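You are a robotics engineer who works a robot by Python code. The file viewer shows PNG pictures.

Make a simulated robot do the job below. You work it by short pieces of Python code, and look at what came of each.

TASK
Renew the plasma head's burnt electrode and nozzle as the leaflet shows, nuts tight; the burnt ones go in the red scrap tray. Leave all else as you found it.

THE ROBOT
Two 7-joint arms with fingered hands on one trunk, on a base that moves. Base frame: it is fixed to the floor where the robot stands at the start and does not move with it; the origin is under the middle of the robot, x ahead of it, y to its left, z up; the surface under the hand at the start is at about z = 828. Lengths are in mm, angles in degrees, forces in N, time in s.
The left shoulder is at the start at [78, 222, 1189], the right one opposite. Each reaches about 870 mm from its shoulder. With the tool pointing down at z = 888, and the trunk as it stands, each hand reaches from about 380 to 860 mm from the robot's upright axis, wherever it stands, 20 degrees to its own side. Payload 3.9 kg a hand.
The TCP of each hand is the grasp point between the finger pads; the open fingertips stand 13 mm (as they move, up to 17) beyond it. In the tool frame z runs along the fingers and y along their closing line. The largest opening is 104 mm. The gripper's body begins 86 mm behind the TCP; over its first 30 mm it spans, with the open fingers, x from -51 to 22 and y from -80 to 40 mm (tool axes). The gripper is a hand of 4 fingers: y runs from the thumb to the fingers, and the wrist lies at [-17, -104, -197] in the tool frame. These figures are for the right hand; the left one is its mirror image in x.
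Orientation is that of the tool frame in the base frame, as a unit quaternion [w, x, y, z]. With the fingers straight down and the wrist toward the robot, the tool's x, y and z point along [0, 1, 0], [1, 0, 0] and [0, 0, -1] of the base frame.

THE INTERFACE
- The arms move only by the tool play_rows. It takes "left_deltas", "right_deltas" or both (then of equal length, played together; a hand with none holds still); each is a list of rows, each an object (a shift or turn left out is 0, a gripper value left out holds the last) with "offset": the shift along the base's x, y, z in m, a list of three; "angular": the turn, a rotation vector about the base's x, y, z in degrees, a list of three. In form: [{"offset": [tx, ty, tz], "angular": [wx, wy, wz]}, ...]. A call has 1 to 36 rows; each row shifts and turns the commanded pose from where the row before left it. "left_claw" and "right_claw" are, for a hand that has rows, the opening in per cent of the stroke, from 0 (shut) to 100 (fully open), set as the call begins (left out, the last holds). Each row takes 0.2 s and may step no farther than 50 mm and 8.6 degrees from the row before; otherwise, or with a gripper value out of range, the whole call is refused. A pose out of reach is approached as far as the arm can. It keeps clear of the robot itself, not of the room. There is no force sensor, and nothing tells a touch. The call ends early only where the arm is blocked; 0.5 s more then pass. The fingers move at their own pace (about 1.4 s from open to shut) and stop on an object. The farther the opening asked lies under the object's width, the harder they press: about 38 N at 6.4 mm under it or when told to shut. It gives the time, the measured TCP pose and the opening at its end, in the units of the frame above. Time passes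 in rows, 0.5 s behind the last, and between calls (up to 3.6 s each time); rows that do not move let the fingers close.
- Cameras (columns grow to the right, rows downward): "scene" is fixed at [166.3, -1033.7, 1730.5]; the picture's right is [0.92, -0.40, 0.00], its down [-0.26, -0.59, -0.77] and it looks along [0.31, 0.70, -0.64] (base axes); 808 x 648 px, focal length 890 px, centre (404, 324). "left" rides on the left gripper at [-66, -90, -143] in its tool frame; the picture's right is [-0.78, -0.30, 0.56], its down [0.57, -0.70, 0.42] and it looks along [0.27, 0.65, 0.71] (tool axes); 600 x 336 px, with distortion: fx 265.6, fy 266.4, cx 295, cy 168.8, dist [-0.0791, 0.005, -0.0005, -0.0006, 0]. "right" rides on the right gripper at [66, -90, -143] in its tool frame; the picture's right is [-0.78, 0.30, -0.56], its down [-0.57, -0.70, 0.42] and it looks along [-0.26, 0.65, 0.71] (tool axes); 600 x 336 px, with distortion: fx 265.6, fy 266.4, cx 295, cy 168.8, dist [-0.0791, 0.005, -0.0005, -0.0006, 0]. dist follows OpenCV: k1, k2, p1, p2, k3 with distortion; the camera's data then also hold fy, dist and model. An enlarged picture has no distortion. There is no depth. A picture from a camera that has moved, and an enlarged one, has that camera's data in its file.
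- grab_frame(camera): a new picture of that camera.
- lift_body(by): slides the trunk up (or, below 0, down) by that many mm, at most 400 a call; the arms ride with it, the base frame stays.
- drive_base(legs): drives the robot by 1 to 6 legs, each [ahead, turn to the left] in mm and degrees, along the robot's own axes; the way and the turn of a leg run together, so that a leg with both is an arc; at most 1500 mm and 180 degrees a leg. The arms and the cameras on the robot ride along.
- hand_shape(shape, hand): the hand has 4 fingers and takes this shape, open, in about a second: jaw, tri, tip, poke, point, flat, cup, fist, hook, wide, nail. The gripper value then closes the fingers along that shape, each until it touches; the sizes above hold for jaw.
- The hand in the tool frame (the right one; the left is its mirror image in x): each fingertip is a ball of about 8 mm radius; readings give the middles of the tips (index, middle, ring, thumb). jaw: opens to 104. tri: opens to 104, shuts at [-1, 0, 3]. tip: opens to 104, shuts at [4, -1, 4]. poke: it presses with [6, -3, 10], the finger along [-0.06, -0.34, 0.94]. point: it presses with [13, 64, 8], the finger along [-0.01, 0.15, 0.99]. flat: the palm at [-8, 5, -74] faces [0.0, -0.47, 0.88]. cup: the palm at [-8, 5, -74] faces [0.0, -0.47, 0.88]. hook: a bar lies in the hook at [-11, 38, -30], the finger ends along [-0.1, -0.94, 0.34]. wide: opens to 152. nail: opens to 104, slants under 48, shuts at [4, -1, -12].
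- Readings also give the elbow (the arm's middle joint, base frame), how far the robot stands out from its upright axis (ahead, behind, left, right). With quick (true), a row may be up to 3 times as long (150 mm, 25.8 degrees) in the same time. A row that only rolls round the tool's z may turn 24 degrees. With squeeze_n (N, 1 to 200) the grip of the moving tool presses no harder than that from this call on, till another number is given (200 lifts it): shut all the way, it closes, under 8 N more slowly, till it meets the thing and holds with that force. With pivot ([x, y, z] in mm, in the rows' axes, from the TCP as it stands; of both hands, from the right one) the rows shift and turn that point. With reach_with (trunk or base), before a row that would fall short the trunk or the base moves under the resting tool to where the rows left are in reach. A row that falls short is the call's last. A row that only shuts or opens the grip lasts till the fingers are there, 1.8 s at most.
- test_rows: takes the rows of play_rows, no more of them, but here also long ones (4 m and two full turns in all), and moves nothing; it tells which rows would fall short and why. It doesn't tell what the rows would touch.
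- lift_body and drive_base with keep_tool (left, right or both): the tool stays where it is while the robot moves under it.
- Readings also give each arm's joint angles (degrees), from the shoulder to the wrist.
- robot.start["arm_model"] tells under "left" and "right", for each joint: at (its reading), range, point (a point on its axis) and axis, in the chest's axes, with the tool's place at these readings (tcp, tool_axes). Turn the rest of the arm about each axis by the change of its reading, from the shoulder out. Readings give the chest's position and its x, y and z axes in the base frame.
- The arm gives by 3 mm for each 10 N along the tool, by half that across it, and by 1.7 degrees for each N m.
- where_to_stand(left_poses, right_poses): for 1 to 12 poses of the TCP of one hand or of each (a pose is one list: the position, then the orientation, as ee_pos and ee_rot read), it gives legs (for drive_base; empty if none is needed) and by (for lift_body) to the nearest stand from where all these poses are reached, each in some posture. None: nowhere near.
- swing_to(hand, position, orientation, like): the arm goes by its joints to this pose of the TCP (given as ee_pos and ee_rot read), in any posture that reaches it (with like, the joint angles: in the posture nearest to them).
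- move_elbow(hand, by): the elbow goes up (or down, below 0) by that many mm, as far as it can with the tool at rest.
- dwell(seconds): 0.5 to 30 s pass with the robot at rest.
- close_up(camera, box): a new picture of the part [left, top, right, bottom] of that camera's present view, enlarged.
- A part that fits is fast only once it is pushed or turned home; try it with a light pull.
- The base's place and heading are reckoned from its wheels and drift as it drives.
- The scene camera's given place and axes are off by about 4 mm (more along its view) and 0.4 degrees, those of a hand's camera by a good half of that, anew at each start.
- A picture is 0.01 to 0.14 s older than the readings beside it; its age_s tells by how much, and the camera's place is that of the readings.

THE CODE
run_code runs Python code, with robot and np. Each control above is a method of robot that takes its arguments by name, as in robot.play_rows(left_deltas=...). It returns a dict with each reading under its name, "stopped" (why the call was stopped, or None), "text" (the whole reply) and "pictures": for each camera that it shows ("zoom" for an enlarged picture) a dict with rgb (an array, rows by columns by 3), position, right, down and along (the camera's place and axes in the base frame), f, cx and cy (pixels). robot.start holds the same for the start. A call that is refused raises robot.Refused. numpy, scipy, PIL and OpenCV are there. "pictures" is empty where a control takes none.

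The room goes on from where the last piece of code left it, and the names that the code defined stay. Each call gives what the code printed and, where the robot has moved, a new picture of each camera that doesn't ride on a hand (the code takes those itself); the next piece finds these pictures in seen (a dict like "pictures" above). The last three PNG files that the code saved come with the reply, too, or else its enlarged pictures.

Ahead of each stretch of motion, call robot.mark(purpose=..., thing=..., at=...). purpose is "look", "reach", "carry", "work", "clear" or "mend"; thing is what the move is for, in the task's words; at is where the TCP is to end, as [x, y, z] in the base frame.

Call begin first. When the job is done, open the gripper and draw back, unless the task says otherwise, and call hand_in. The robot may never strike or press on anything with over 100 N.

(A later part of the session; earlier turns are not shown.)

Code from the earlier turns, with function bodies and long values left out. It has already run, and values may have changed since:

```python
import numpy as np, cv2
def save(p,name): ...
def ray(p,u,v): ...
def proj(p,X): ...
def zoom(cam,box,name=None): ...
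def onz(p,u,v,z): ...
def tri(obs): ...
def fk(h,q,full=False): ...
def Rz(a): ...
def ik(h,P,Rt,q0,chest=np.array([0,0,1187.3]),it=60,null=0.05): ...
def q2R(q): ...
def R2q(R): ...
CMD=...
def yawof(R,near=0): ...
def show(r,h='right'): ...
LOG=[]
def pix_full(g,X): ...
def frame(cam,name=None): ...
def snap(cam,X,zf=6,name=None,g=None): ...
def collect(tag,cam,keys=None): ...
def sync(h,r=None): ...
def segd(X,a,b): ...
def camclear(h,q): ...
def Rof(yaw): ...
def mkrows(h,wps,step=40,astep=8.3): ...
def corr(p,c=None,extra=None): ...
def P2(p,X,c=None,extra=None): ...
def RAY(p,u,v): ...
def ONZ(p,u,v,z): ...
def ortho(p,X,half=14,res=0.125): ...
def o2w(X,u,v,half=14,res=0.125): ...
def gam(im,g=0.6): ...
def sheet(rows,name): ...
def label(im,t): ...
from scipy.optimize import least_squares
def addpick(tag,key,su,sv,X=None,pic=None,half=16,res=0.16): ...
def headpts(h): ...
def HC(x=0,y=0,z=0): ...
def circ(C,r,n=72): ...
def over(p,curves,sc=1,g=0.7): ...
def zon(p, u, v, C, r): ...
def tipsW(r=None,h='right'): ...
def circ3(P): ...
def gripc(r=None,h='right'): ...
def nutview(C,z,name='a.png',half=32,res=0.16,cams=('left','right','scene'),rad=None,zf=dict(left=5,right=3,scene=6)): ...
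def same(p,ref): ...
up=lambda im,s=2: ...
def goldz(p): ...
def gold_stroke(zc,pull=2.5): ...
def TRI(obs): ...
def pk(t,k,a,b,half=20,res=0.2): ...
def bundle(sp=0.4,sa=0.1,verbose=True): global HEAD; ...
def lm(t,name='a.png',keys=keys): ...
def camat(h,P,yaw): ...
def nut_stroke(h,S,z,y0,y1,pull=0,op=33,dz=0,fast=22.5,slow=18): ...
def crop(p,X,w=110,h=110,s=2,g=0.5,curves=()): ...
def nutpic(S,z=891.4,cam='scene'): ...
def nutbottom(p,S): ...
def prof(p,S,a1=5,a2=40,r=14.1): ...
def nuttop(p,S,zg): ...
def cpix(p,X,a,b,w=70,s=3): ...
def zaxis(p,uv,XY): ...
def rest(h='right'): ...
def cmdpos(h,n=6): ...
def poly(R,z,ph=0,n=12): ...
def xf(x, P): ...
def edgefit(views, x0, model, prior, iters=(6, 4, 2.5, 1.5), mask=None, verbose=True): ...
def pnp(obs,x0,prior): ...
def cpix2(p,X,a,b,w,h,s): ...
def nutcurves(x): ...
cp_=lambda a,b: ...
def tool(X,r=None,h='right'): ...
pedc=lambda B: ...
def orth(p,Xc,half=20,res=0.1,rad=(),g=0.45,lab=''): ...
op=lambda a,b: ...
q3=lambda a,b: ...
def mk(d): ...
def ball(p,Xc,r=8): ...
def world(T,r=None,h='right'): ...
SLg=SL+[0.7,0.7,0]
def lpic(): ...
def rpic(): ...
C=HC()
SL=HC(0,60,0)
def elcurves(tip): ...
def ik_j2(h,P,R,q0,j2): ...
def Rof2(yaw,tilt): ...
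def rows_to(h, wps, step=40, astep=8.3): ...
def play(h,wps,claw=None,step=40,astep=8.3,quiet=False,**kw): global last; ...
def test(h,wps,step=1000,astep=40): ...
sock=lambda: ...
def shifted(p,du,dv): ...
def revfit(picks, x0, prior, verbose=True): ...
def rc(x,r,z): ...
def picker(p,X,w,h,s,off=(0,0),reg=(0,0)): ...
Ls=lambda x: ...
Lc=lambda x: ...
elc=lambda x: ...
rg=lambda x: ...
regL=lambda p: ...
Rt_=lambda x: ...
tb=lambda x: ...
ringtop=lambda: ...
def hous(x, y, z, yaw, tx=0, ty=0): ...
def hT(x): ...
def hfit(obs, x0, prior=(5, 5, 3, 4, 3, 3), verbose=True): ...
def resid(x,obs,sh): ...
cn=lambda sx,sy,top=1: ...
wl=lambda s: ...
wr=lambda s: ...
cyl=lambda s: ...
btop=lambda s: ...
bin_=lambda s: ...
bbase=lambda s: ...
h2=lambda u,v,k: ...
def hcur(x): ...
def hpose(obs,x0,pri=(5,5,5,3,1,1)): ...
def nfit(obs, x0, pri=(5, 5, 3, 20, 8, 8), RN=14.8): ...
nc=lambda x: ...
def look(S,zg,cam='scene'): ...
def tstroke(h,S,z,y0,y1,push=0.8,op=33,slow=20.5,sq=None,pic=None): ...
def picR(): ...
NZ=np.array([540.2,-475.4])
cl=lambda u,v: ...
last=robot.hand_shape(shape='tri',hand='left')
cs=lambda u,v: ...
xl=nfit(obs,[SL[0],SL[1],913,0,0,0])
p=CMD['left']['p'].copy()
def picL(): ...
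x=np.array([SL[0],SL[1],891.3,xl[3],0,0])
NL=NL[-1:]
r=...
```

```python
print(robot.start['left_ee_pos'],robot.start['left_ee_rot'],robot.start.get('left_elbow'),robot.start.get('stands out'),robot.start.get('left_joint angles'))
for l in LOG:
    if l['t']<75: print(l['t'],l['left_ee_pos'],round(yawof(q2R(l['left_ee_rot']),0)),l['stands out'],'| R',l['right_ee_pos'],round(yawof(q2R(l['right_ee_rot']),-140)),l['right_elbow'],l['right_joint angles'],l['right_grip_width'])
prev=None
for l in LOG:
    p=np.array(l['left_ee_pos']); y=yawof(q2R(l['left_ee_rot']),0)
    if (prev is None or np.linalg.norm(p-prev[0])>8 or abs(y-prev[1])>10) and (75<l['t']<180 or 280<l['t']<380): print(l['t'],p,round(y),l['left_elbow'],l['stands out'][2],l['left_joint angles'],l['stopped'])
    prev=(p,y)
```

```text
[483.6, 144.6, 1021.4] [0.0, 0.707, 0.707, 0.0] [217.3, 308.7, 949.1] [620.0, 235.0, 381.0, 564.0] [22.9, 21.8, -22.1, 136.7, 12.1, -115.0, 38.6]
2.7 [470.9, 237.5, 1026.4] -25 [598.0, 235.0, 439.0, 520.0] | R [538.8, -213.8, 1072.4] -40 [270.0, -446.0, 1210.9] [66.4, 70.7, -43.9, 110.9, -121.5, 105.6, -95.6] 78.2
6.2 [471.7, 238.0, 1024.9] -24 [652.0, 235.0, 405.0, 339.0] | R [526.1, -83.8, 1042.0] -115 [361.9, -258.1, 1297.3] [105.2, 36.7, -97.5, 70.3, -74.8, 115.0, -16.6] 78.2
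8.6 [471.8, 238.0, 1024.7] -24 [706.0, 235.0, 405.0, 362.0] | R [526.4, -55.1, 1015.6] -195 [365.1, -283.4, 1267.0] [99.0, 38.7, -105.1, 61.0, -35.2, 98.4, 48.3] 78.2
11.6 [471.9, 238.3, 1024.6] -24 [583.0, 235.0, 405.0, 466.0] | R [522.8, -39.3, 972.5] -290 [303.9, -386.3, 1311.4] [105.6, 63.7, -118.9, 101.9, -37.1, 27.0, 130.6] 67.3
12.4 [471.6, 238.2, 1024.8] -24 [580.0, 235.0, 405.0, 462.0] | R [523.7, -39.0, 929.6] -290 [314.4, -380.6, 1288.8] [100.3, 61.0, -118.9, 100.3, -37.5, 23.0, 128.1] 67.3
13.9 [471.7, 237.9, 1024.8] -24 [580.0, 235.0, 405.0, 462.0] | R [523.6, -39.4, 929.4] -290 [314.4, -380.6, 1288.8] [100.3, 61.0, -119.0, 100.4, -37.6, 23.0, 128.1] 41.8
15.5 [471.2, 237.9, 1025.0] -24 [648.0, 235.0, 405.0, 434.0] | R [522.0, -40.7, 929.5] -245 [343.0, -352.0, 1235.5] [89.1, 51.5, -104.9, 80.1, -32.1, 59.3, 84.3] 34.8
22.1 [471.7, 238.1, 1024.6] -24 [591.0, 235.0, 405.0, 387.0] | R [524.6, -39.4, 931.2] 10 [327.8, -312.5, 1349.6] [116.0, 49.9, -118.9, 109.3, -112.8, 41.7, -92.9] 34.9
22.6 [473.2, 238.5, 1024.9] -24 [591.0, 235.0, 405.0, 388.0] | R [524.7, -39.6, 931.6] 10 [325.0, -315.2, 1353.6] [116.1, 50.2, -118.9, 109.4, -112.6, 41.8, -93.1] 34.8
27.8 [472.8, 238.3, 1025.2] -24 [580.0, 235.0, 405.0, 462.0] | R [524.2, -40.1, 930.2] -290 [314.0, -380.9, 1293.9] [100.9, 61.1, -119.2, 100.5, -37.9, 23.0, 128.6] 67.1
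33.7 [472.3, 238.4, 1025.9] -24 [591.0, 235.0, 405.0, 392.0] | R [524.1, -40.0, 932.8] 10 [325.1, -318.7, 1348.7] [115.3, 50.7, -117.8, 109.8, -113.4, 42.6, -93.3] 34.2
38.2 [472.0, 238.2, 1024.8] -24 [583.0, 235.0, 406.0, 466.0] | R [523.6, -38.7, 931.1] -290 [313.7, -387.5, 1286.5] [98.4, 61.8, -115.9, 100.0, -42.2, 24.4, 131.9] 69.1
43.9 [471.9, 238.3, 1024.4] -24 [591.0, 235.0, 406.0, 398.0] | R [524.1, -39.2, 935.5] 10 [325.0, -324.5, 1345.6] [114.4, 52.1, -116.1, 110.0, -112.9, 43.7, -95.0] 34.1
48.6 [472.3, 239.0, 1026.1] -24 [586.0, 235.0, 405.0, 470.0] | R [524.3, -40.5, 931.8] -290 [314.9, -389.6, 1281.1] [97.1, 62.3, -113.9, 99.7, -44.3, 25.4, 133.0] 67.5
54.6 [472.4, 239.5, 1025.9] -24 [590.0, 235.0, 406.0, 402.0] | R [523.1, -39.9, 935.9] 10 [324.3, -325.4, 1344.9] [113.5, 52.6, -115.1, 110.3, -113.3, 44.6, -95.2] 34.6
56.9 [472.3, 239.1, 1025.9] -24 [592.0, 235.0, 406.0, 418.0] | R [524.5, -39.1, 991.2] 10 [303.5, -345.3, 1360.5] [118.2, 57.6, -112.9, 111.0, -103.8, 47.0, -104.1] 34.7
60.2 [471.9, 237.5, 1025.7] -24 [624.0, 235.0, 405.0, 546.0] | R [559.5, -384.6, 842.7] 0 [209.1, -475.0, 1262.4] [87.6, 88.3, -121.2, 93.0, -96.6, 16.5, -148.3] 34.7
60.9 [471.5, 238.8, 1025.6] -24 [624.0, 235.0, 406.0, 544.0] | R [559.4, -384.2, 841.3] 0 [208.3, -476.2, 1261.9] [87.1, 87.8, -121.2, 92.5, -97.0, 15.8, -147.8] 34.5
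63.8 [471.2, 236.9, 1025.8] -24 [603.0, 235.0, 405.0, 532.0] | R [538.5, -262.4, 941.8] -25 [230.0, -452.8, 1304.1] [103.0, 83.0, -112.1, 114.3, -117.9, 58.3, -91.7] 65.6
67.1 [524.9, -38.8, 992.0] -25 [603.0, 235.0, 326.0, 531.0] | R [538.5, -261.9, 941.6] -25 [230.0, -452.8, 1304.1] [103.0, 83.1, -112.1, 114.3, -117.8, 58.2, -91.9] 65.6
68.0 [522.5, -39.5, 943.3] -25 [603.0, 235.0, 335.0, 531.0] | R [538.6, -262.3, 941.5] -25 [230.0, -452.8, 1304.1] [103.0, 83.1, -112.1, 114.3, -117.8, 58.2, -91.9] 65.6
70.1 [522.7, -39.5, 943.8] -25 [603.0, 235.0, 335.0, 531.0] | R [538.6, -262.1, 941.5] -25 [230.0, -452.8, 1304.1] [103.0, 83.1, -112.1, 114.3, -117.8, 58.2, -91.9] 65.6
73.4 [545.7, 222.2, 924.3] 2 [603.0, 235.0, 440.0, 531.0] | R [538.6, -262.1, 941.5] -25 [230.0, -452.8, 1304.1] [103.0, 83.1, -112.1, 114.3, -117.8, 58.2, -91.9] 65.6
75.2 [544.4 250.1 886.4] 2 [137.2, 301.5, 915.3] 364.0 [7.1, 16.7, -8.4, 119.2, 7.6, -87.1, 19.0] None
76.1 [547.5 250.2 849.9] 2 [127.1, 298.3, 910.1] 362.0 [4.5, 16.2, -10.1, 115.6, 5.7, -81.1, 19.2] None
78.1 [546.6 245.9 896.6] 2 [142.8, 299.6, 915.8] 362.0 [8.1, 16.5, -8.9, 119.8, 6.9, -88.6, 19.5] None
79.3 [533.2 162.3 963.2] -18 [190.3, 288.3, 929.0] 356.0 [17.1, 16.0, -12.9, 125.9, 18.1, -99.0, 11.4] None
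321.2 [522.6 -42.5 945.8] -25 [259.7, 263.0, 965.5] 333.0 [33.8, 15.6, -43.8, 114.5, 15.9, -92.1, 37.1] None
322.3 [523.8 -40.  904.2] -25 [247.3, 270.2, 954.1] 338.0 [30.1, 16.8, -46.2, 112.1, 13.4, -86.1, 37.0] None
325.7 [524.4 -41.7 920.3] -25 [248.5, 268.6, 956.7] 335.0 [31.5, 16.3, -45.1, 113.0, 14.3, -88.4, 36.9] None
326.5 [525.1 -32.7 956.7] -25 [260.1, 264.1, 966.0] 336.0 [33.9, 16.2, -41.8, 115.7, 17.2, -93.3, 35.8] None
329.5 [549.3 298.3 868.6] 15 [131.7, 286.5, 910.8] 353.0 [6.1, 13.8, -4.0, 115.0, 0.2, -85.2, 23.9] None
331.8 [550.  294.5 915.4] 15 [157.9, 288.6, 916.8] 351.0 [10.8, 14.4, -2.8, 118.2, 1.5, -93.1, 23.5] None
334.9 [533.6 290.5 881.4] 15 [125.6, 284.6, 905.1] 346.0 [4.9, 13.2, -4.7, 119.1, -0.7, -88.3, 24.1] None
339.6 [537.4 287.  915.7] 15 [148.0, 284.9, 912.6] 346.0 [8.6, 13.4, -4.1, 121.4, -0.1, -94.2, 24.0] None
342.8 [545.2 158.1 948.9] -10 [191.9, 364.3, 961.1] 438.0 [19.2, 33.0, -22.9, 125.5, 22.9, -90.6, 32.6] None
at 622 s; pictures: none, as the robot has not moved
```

```python
robot.mark(purpose='clear',thing='left thumb nut',at=[715,200,895])
r=play('left',[(None,None),(None,None),([SLg[0],SLg[1],904],-38,14),([SLg[0]+4,SLg[1]+6,918],-27,20),([570,50,925],-5,22),([650,120,920],10,40)],claw=36)
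assert r['stands out'][2]<405
r=play('left',[([715,200,895],15,36)])
ps=snap('scene',HC(0,0,895),6); pl=frame('left'); sheet([[over(ps,[],1,0.6),over(pl,[],1.5,0.6)]],'a.png')
```

```text
left t 625.1 pos [650.8, 118.9, 920.3] err [ 0.8 -1.1  0.3] yaw 10.0 cmd 10.0 tilt [-0.07 -0.09] w 38.4 stop None
   tips [[-8.7, 26.9, 4.2], [10.8, 27.2, 3.9], [30.2, -6.6, -53.5], [0.1, -27.9, 3.4]] q [36.6, 22.8, -32.6, 96.1, 11.4, -88.5, 51.4]
   elbow [272.0, 298.3, 989.3] out [713.0, 235.0, 373.0, 550.0]
left t 626.2 pos [715.8, 200.4, 892.5] err [ 0.8  0.4 -2.5] yaw 15.0 cmd 15.0 tilt [0. 0.] w 38.4 stop None
   tips [[-8.7, 26.9, 4.2], [10.8, 27.2, 3.9], [30.2, -6.6, -53.5], [0.1, -27.9, 3.4]] q [40.9, 25.4, -28.6, 79.2, 14.4, -77.8, 47.5]
   elbow [292.9, 308.3, 1007.4] out [777.0, 235.0, 386.0, 549.0]
at 626 s; pictures: scene, a.png
```

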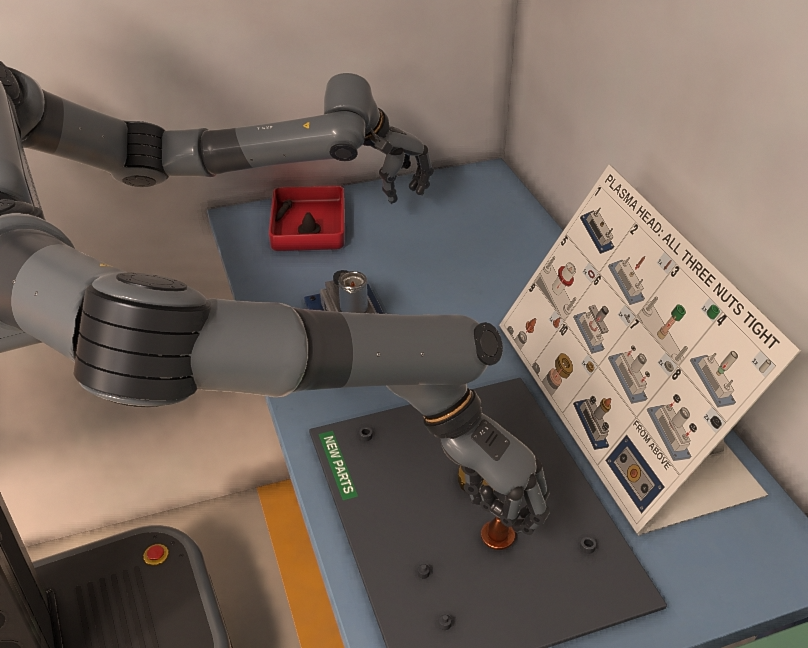

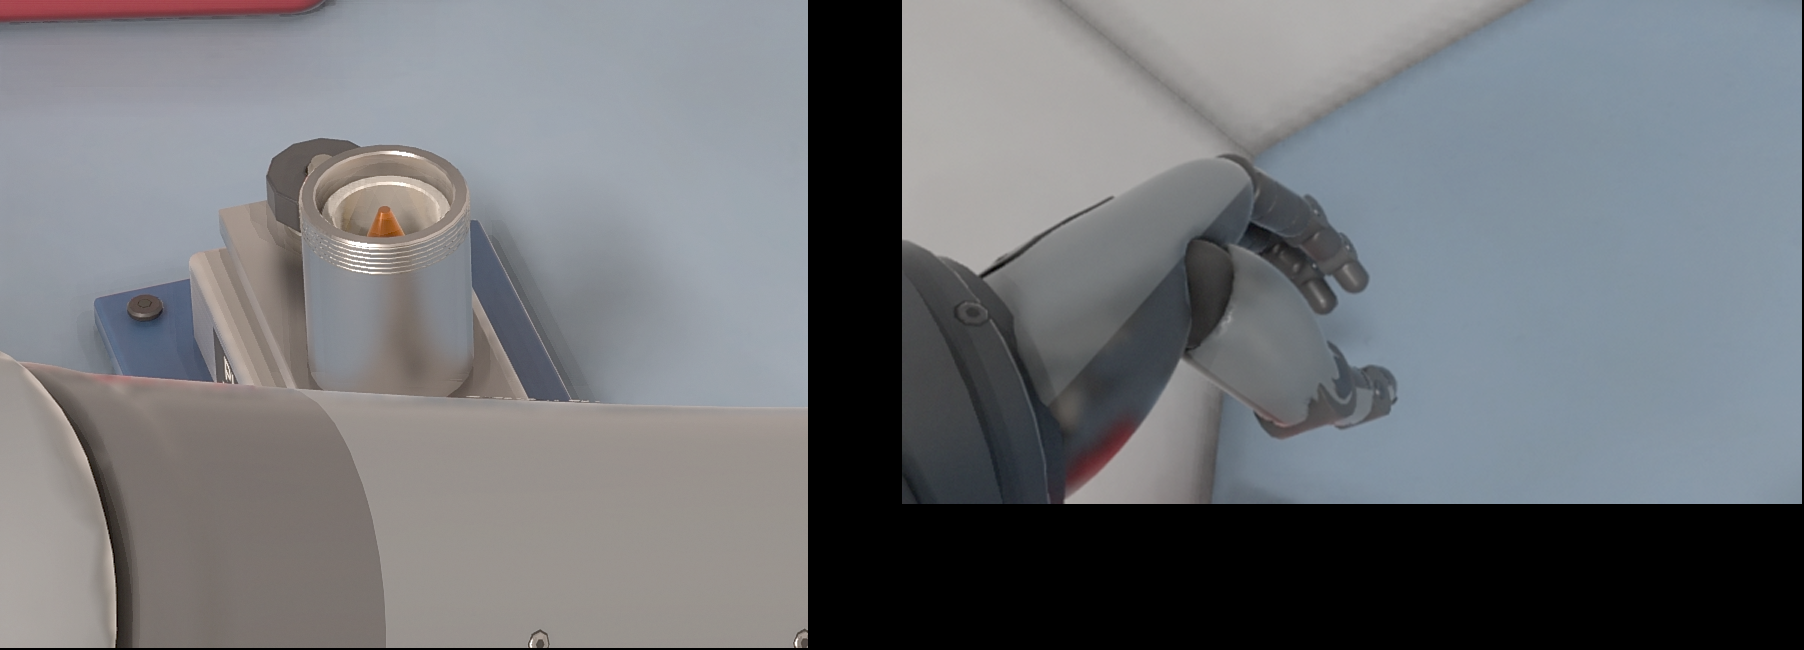

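```python
pr=snap('right',[*NZ,850],4); print(last['right_ee_pos'],CMD['right']['p'],cmdpos('right'))
sheet([[over(pr,[circ([*NZ,838],20.3),circ([*NZ,869],1.9),circ([*NZ,838],12)],2.5,0.6)]],'a.png')
```

```text
[538.6, -475.6, 889.9] [ 540.2 -475.4  888. ] [ 541.21882488 -475.61775529  889.04166667]
at 626 s; pictures: scene, a.png
```

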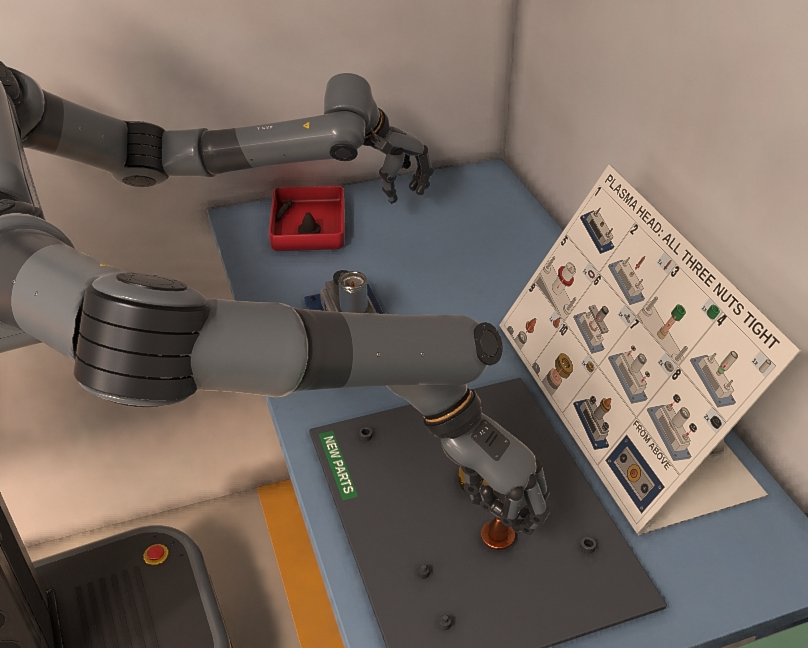

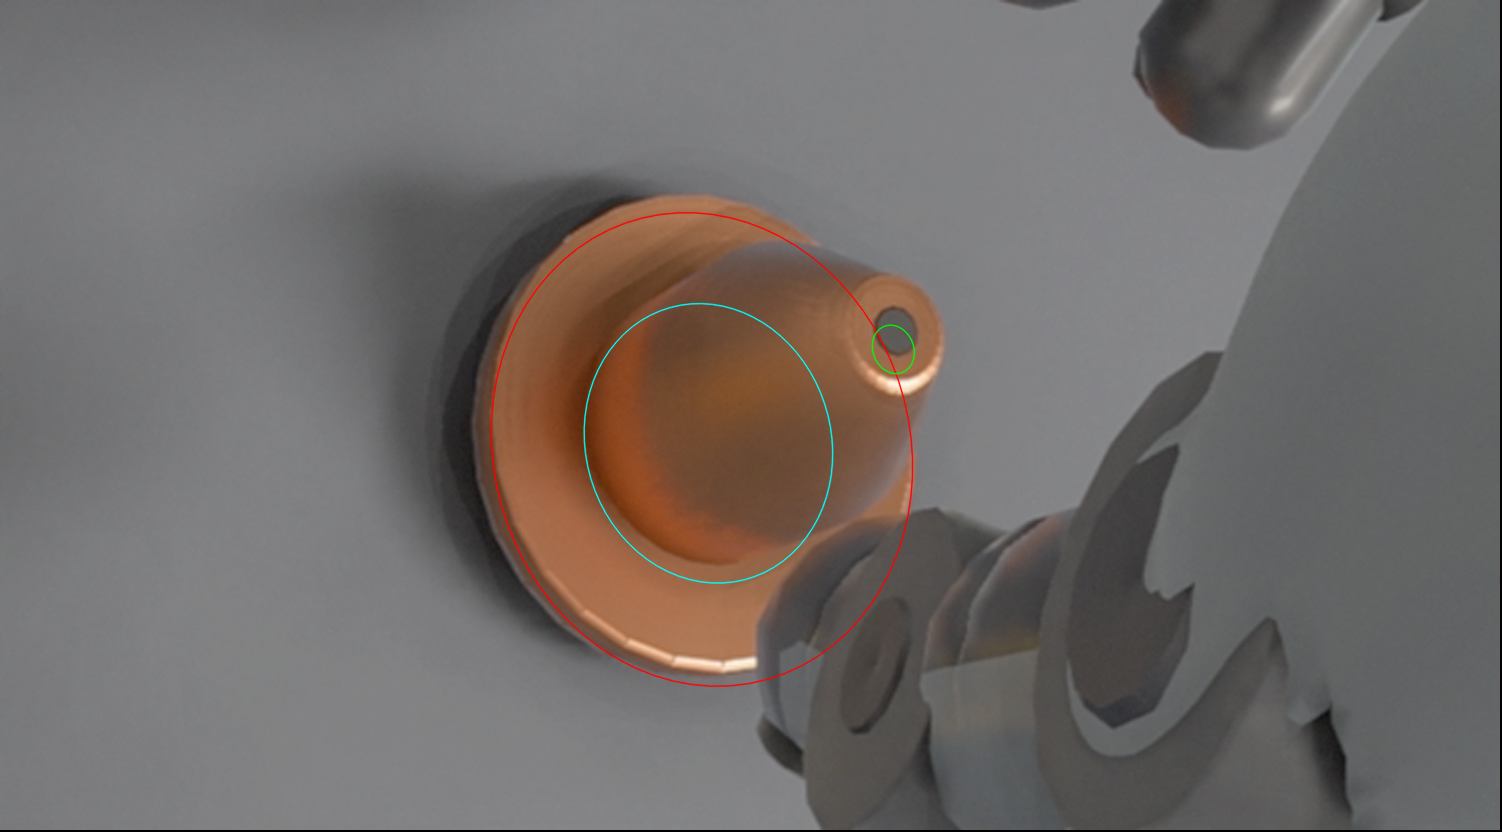

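```python
CMD['right']['p']=cmdpos('right'); 
robot.mark(purpose='reach',thing='new nozzle',at=[542,-475.4,850.5])
r=play('right',[([542.3,-475.5,868],None,21),([542.3,-475.5,856],None,12),([542.3,-475.5,850.3],None,6)],claw=40); gripc()
pr=snap('right',[*NZ,850],4)
sheet([[over(pr,[circ(world([-1,0.5,12.5]),20.3),circ(world([-1,0.5,-18.5]),1.9)],2,0.6)]],'a.png')
```

```text
right t 627.4 pos [541.6, -476.1, 848.9] err [-0.7 -0.6 -1.4] yaw -55.1 cmd -55.0 tilt [-0.1   0.33] w 42.2 stop None
   tips [[9.1, 28.4, 3.7], [-11.5, 28.4, 4.1], [-30.2, -6.2, -54.0], [0.2, -29.1, 3.7]] q [85.8, 87.5, -113.9, 92.2, -119.2, 51.3, -84.1]
   elbow [211.3, -475.9, 1262.9] out [777.0, 235.0, 386.0, 545.0]
grip centre tool [-1.2  0.6] R-8 21.7 world [ 540.9 -477.2] z [845.1 844.6 845.4]
at 627 s; pictures: scene, a.png
```

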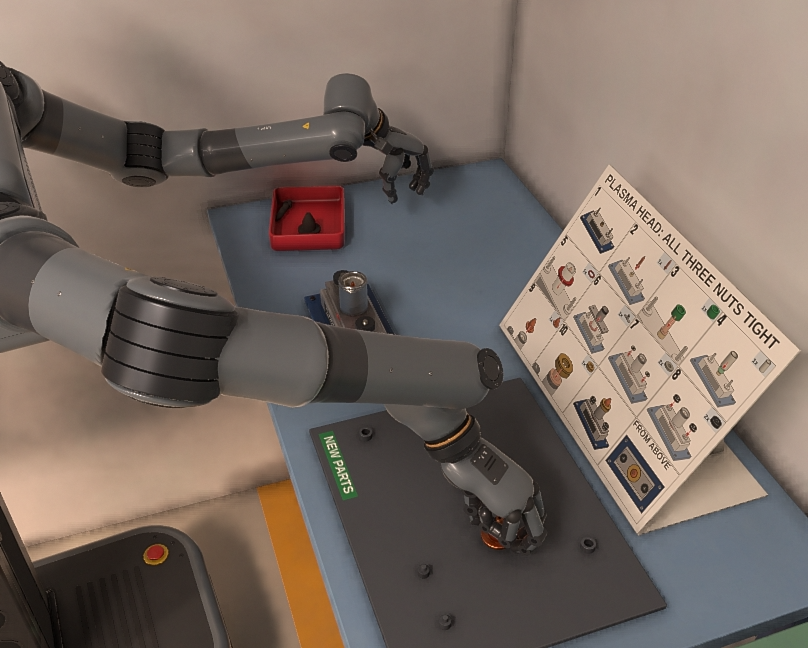

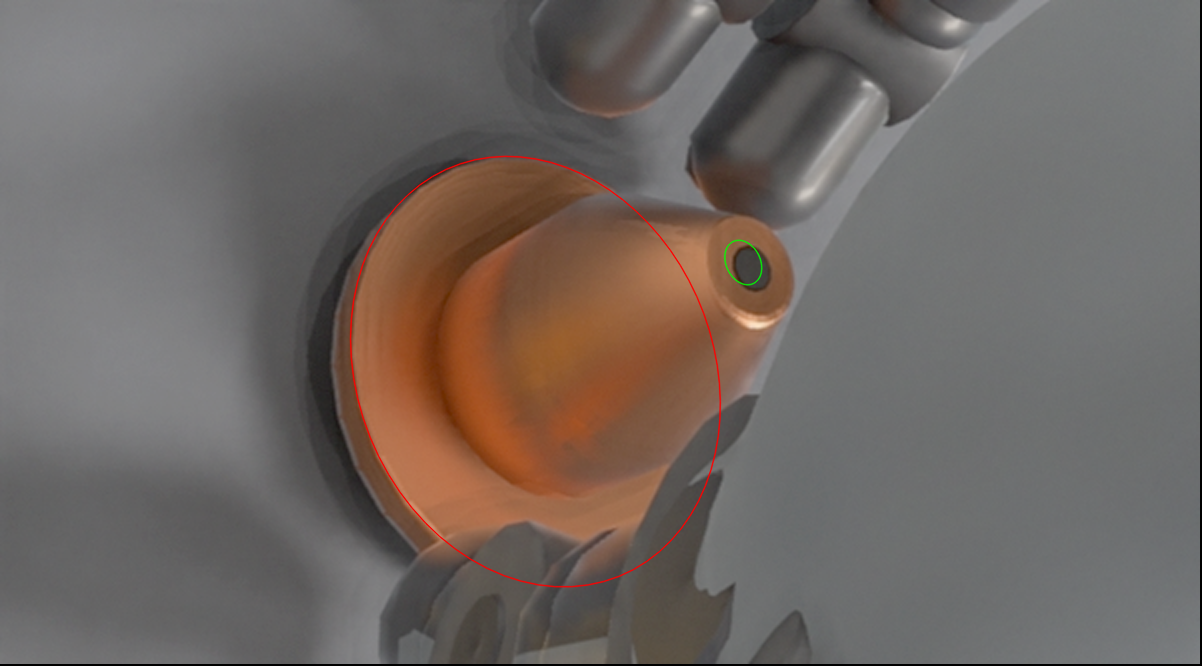

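```python
p=CMD['right']['p'].copy()
r=play('right',[(p+[0,0,0.8],None),(None,None),(None,None)],claw=0,squeeze_n=18); gripc()
robot.mark(purpose='carry',thing='new nozzle',at=[C[0],C[1],943])
p=CMD['right']['p'].copy()
r=play('right',[(p+[0,0,8],None,8),(p+[0,0,32],None,24)]); gripc()
pr=snap('right',world([0,0,0]),4)
sheet([[over(pr,[circ(world([-1,0.5,13]),20.3),circ(world([-1,0.5,-18]),1.9)],2,0.6)]],'a.png')
```

```text
right t 629.3 pos [541.3, -476.1, 850.6] err [-1.  -0.6 -0.5] yaw -55.1 cmd -55.0 tilt [-0.07  0.22] w 16.6 stop None
   tips [[7.7, 14.9, 3.0], [-10.8, 14.2, 4.5], [-30.2, -7.2, -58.2], [0.7, -18.4, 2.6]] q [85.8, 87.6, -113.9, 92.3, -119.2, 51.3, -84.1]
   elbow [211.3, -475.9, 1262.9] out [777.0, 235.0, 386.0, 545.0]
grip centre tool [-1.  -0.7] R-8 9.8 world [ 540.1 -476.1] z [847.6 846.  848.1]
right t 630.2 pos [541.2, -476.7, 883.2] err [-1.1 -1.2  0.1] yaw -55.1 cmd -55.0 tilt [-0.07  0.22] w 15.3 stop None
   tips [[7.7, 14.9, 3.0], [-10.8, 14.2, 4.5], [-30.3, -5.3, -64.1], [0.7, -17.2, 2.4]] q [88.7, 91.3, -112.4, 94.6, -117.1, 54.4, -88.2]
   elbow [195.4, -481.0, 1273.8] out [777.0, 235.0, 386.0, 549.0]
grip centre tool [-1. -0.] R-8 9.3 world [ 540.4 -477.2] z [880.2 878.6 880.9]
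at 630 s; pictures: scene, a.png
```

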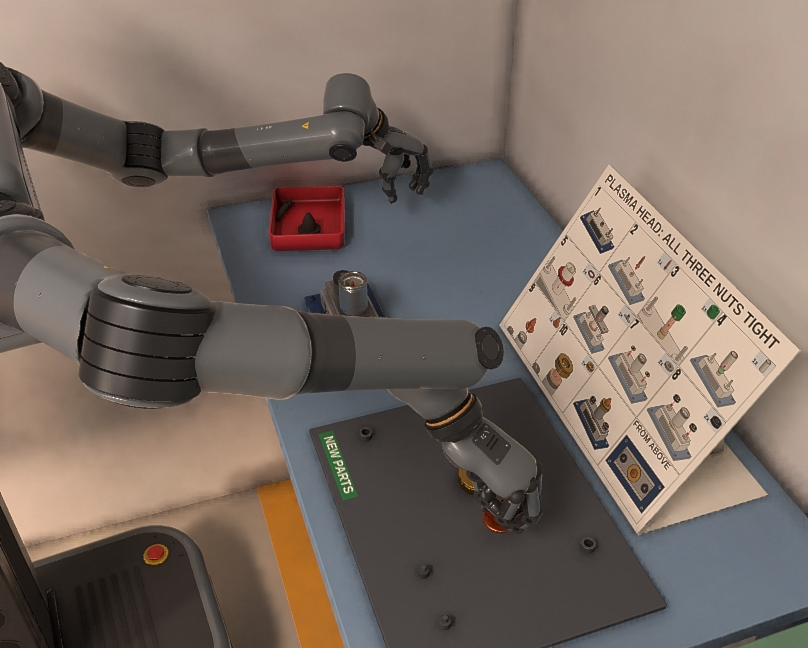

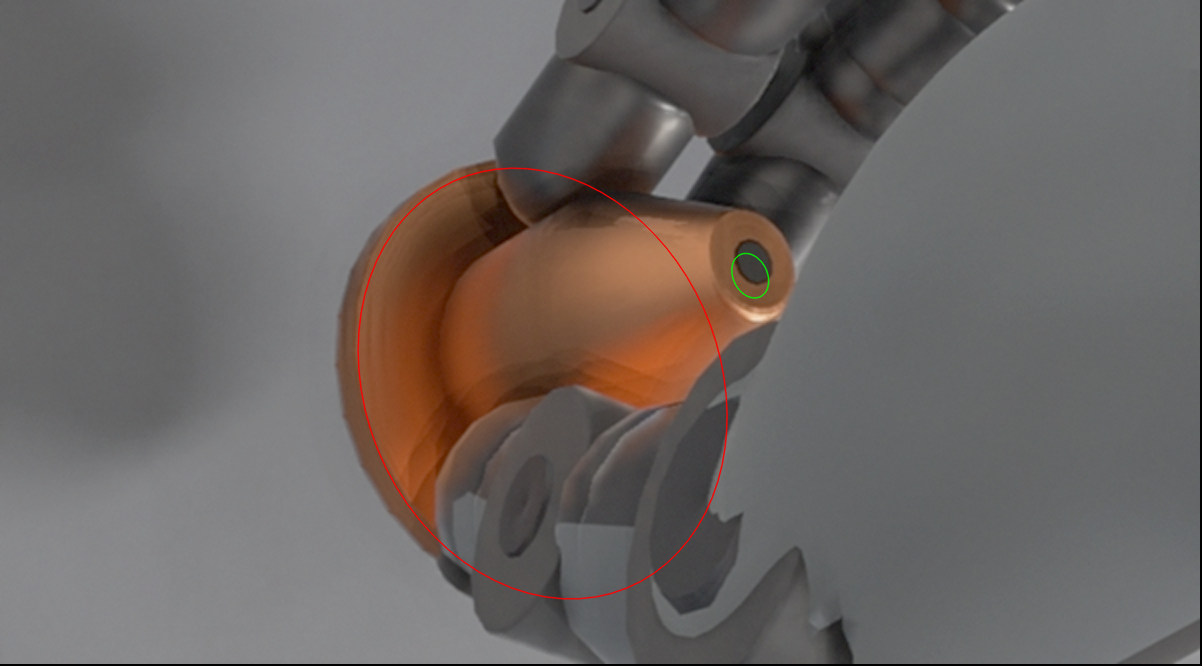

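```python
r=play('right',[([540,-430,915],-50,42),([530,-200,968],-22,47),([525,-70,968],-7,38),([523.8,-42,963],-5,20),([523.6,-40.5,954],None,9)]); gripc()
pr=snap('right',world([0,0,15]),3.5); ps=snap('scene',HC(0,0,935),6)
B=np.array([523.7,-40.6])
st=[circ([*B,926.1],21),circ([*B,941],20.3),circ([*B,972],1.9),circ([*B,931],16),circ([*B,937],20.3)]
sheet([[over(pr,st,3,0.5)]],'a.png'); sheet([[crop(ps,HC(0,0,940),130,160,5,0.5,st)]],'b.png')
```

```text
right t 633.7 pos [524.4, -40.5, 954.3] err [0.8 0.  0.3] yaw -5.3 cmd -5.0 tilt [-0.32  0.01] w 15.3 stop None
   tips [[7.7, 14.9, 3.0], [-10.8, 14.2, 4.5], [-30.0, -3.9, -65.1], [0.7, -17.2, 2.4]] q [101.8, 53.9, -98.2, 109.8, -115.5, 65.5, -88.2]
   elbow [335.8, -344.9, 1296.8] out [777.0, 235.0, 386.0, 417.0]
grip centre tool [-1. -0.] R-8 9.3 world [524.3 -41.5] z [951.2 949.7 952. ]
at 634 s; pictures: scene, a.png, b.png
```

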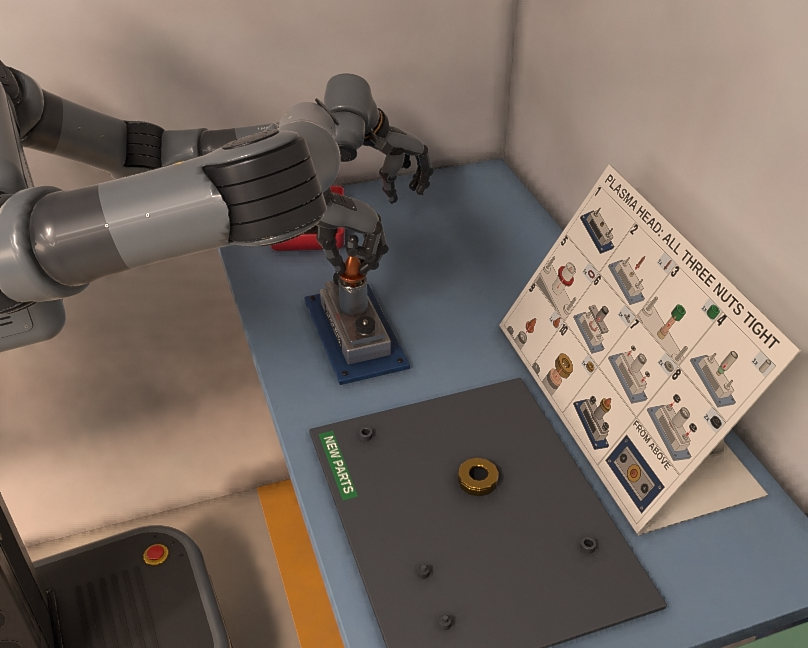

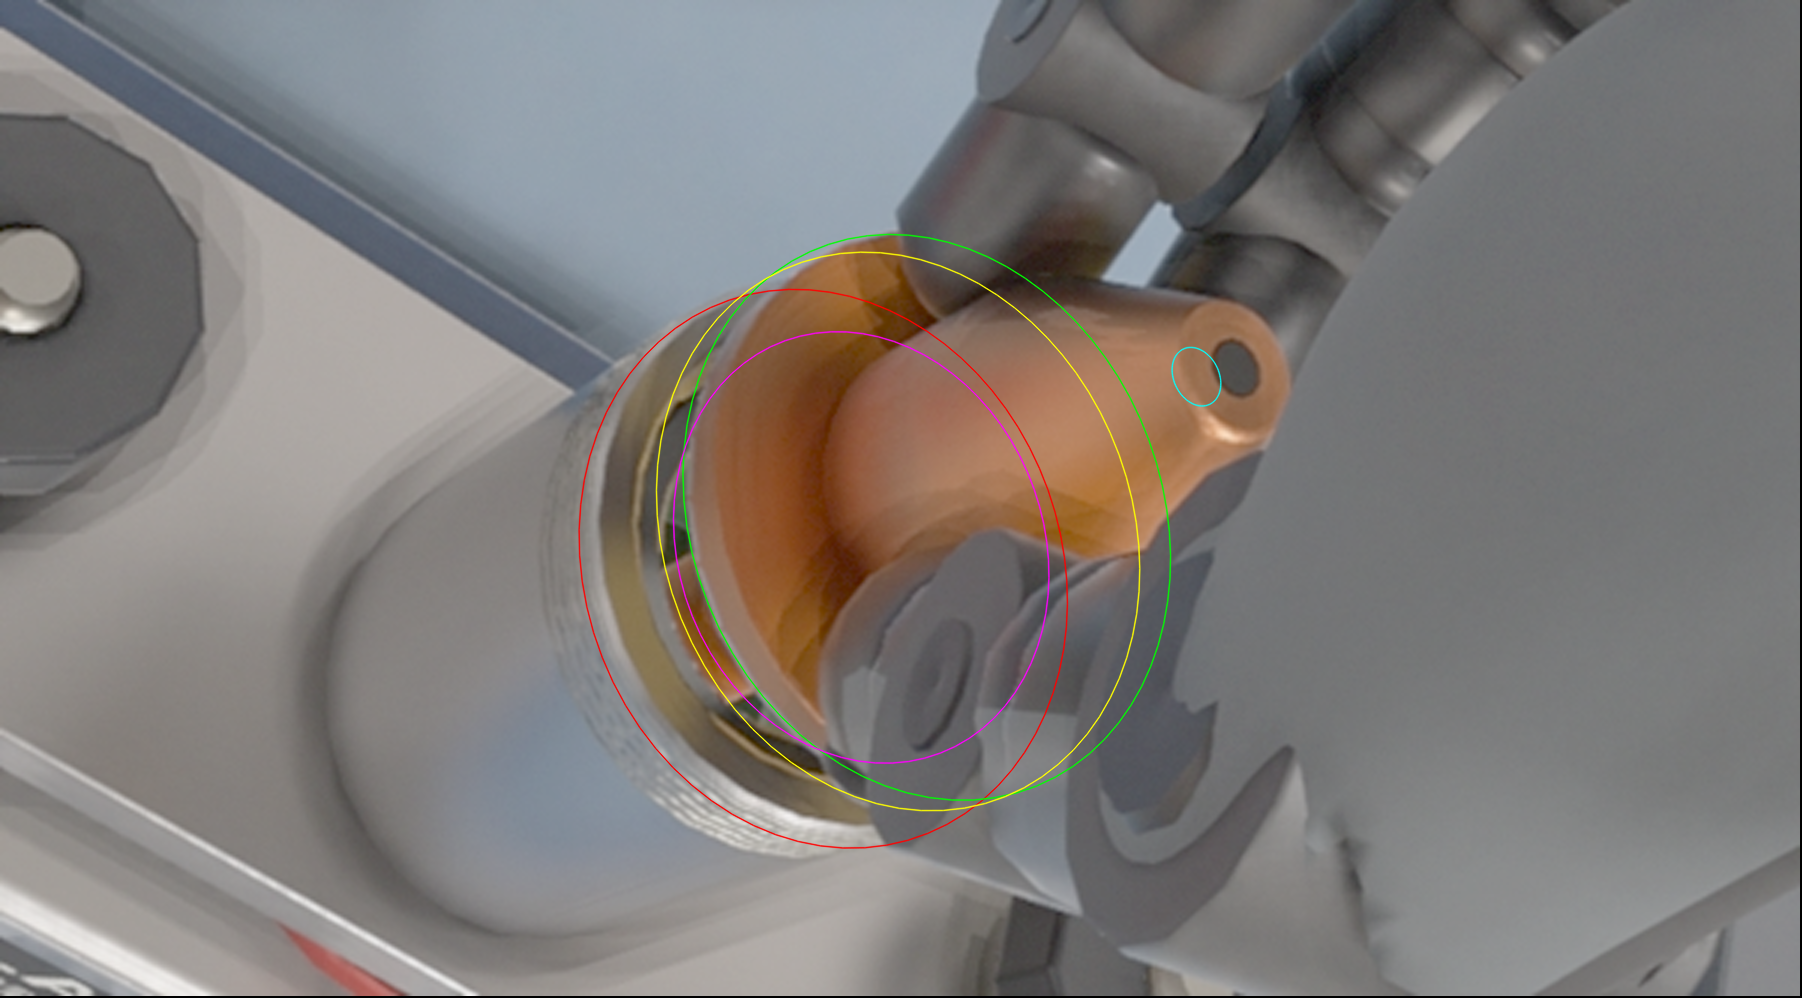

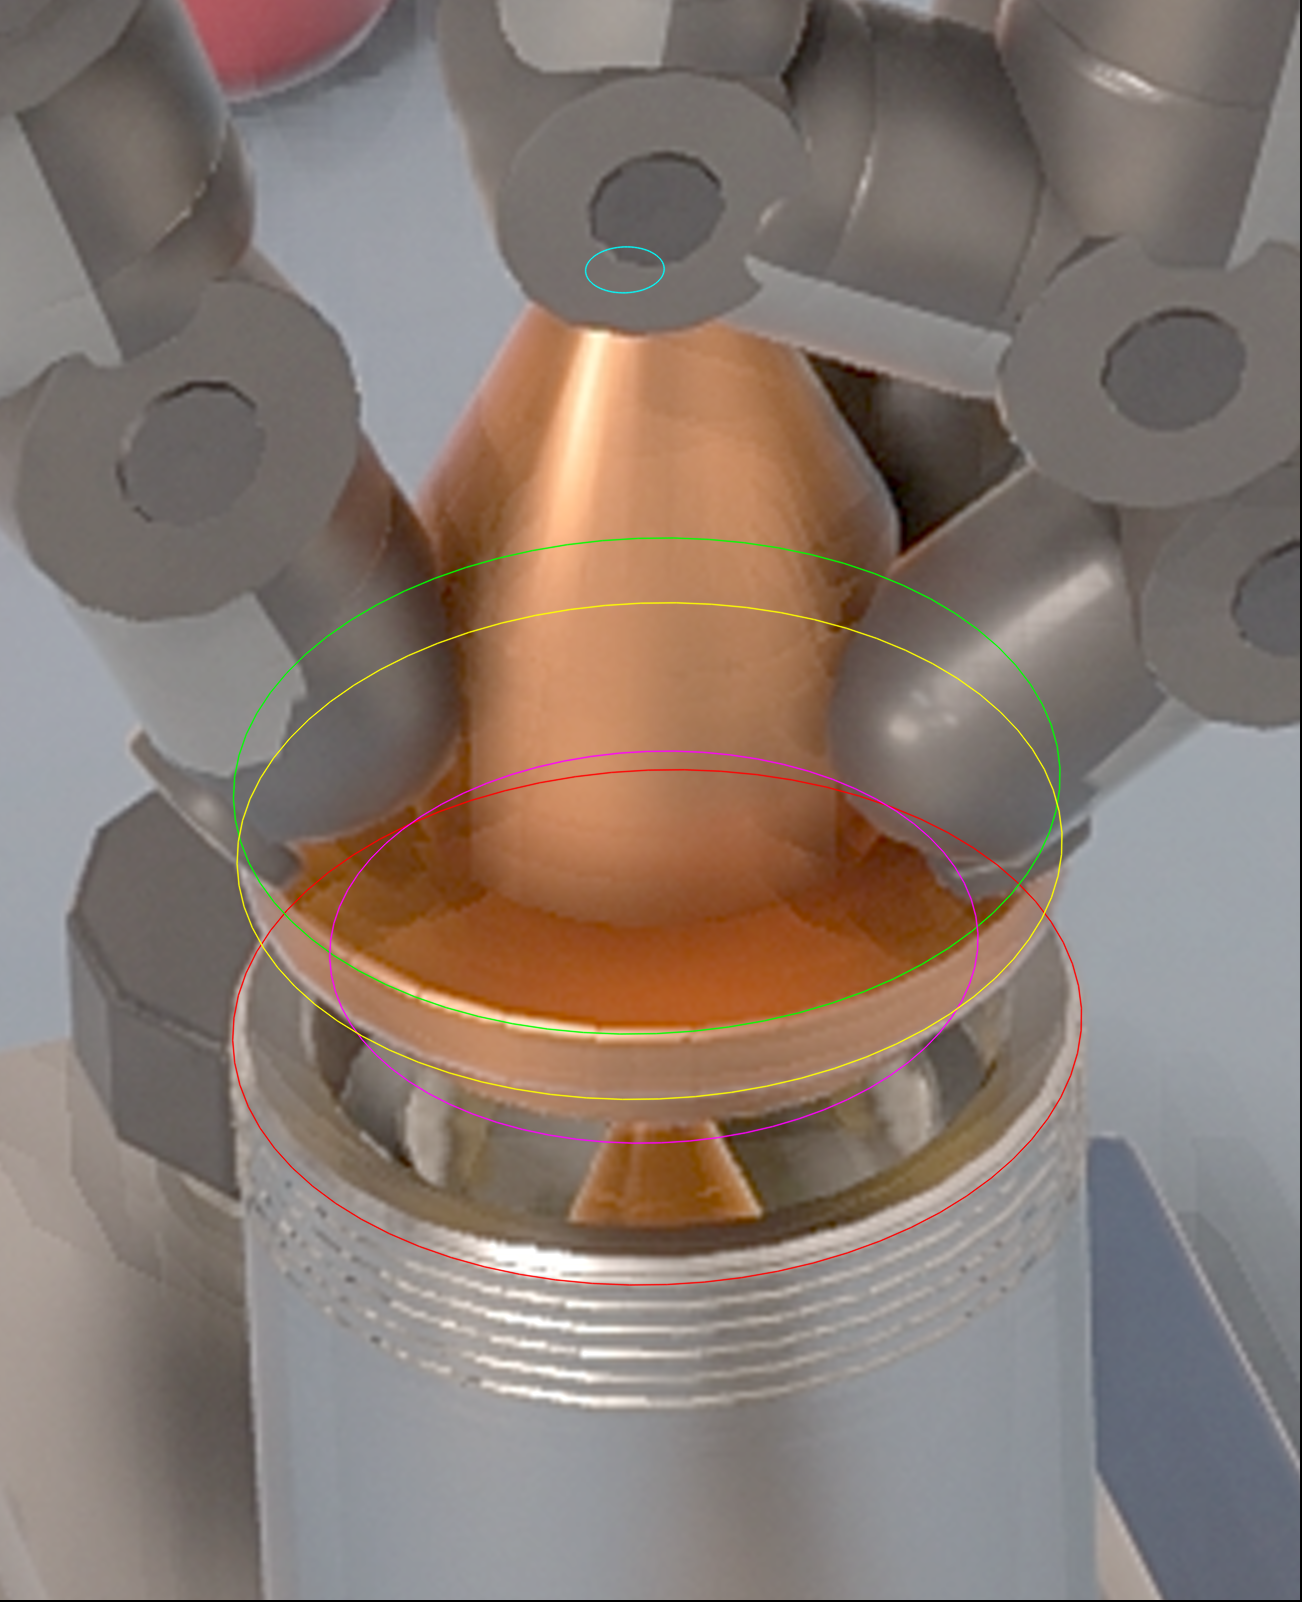

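```python
X0=HC(0,0,940); cs=lambda u,v:cpix2(ps,X0,u,v,130,160,5)
def pk(p,f,kind,r,z,pts): return [(p,f(*q),kind,r,z) for q in pts]
# barrel in the scene
xb=revfit(pk(ps,cs,'circ',20.3,0,[(490,1250),(640,1258),(900,1200),(243,1010),(1072,1000)])+pk(ps,cs,'cyl',21,0,[(252,1450),(1091,1300),(262,1580)]),[523.8,-40.6,926.1,0,0],np.array([2,2,.1,.01,.01]))
f3=lambda u,v:h2(u,v,3)
best=None
bp=[(635,520),(680,670),(760,755)];bo=[(600,520),(660,700),(780,808),(640,380)]
def reg(sh):
    q=shifted(pr,*sh); out=[]
    for pts,rr in ((bp,17.9),(bo,20.3)):
        uv=P2(q,circ(xb[:3],rr,720))
        for u in pts: out.append(np.min(np.linalg.norm(uv-f3(*u),axis=1)))
    return np.r_[out,np.array(sh)*0.1]
s=least_squares(reg,[1.,-1.]); print(s.x,s.fun.round(1)); qR=shifted(pr,*s.x)
P=pk(ps,cs,'circ',20.1,0,[(415,992),(597,1034),(690,1034)])+pk(ps,cs,'circ',20.3,-4,[(300,985),(640,1098),(1000,975)])+pk(ps,cs,'cyl',12,0,[(899,540)])+pk(ps,cs,'circ',12,0,[(640,925)])
P+=pk(qR,f3,'pt',0,31,[(1236,368)])+pk(qR,f3,'circ',20.2,0,[(715,500),(748,640),(740,350)])+pk(qR,f3,'circ',20.3,-4,[(686,480),(712,620),(775,700)])+pk(qR,f3,'circ',12,0,[(822,470)])
xz=revfit(P,[523.7,-41,941.5,0,0],np.array([3,3,3,3,3]))
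sheet([[over(qR,[rc(xz,20.2,0),rc(xz,20.3,-4),rc(xz,1.9,31),circ(xb[:3],20.3),circ(xb[:3],17.9)],2,0.5)]],'a.png')
```

```text
fit [524.09, -39.33, 926.11, -0.0, -0.0] sd [0.13, 0.25, 0.1, 0.01, 0.01] 
 res [0.4, -0.1, -0.2, 0.1, 0.4, 0.1, 0.1, -0.0]
[ 9.35763519 -1.16703729] [ 0.4  1.2  0.3  1.   0.6  1.3  0.4  0.9 -0.1]
fit [523.82, -40.39, 941.06, 1.66, 1.03] sd [0.23, 0.15, 0.11, 0.48, 0.63] 
 res [0.1, 0.1, 0.1, 0.0, -0.1, -0.1, 0.4, -0.3, 0.0, 0.0, -0.0, 0.1, 0.8, -0.1, -0.0, 0.2, -0.6, -0.1]
at 634 s; pictures: a.png
```

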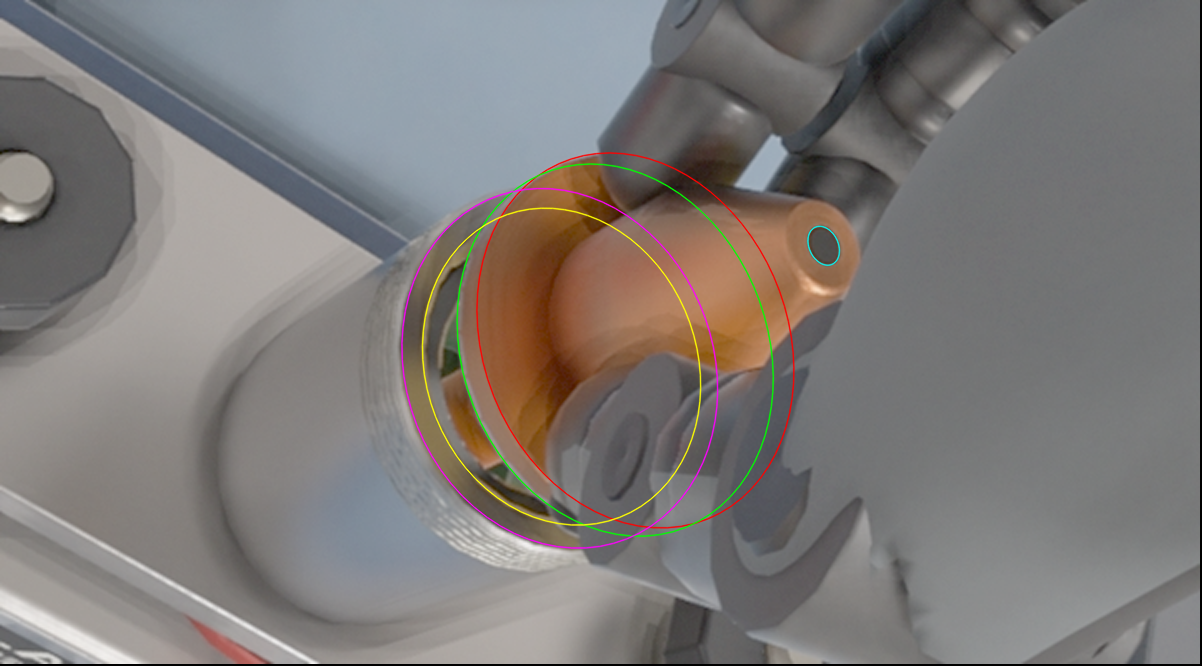

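```python
p=CMD['right']['p'].copy()
r=play('right',[(p+[0.4,0.9,-2],None),(p+[0.4,0.9,-11.4],None,1.9)]); gripc()
pr=snap('right',world([0,0,15]),3.5); ps=snap('scene',HC(0,0,930),6)
B=xb[:2]; st=[circ([*B,930.1],20.2),circ([*B,926.1],20.3),circ([*B,961.1],1.9)]
sheet([[over(pr,st,2,0.5)[50:620,250:1000],crop(ps,HC(0,0,932),130,130,3,0.5,st)]],'a.png')
```

```text
right t 635.2 pos [524.4, -38.2, 941.9] err [ 0.4  1.4 -0.7] yaw -5.3 cmd -5.0 tilt [-0.16  0.01] w 15.8 stop None
   tips [[7.7, 14.9, 3.0], [-10.8, 14.2, 4.5], [-30.0, -3.9, -65.1], [0.7, -17.2, 2.4]] q [100.8, 52.6, -98.7, 109.1, -117.0, 65.1, -87.1]
   elbow [340.7, -340.3, 1295.2] out [777.0, 235.0, 386.0, 413.0]
grip centre tool [-1. -0.] R-8 9.3 world [524.3 -39.2] z [938.9 937.4 939.5]
at 635 s; pictures: scene, a.png
```

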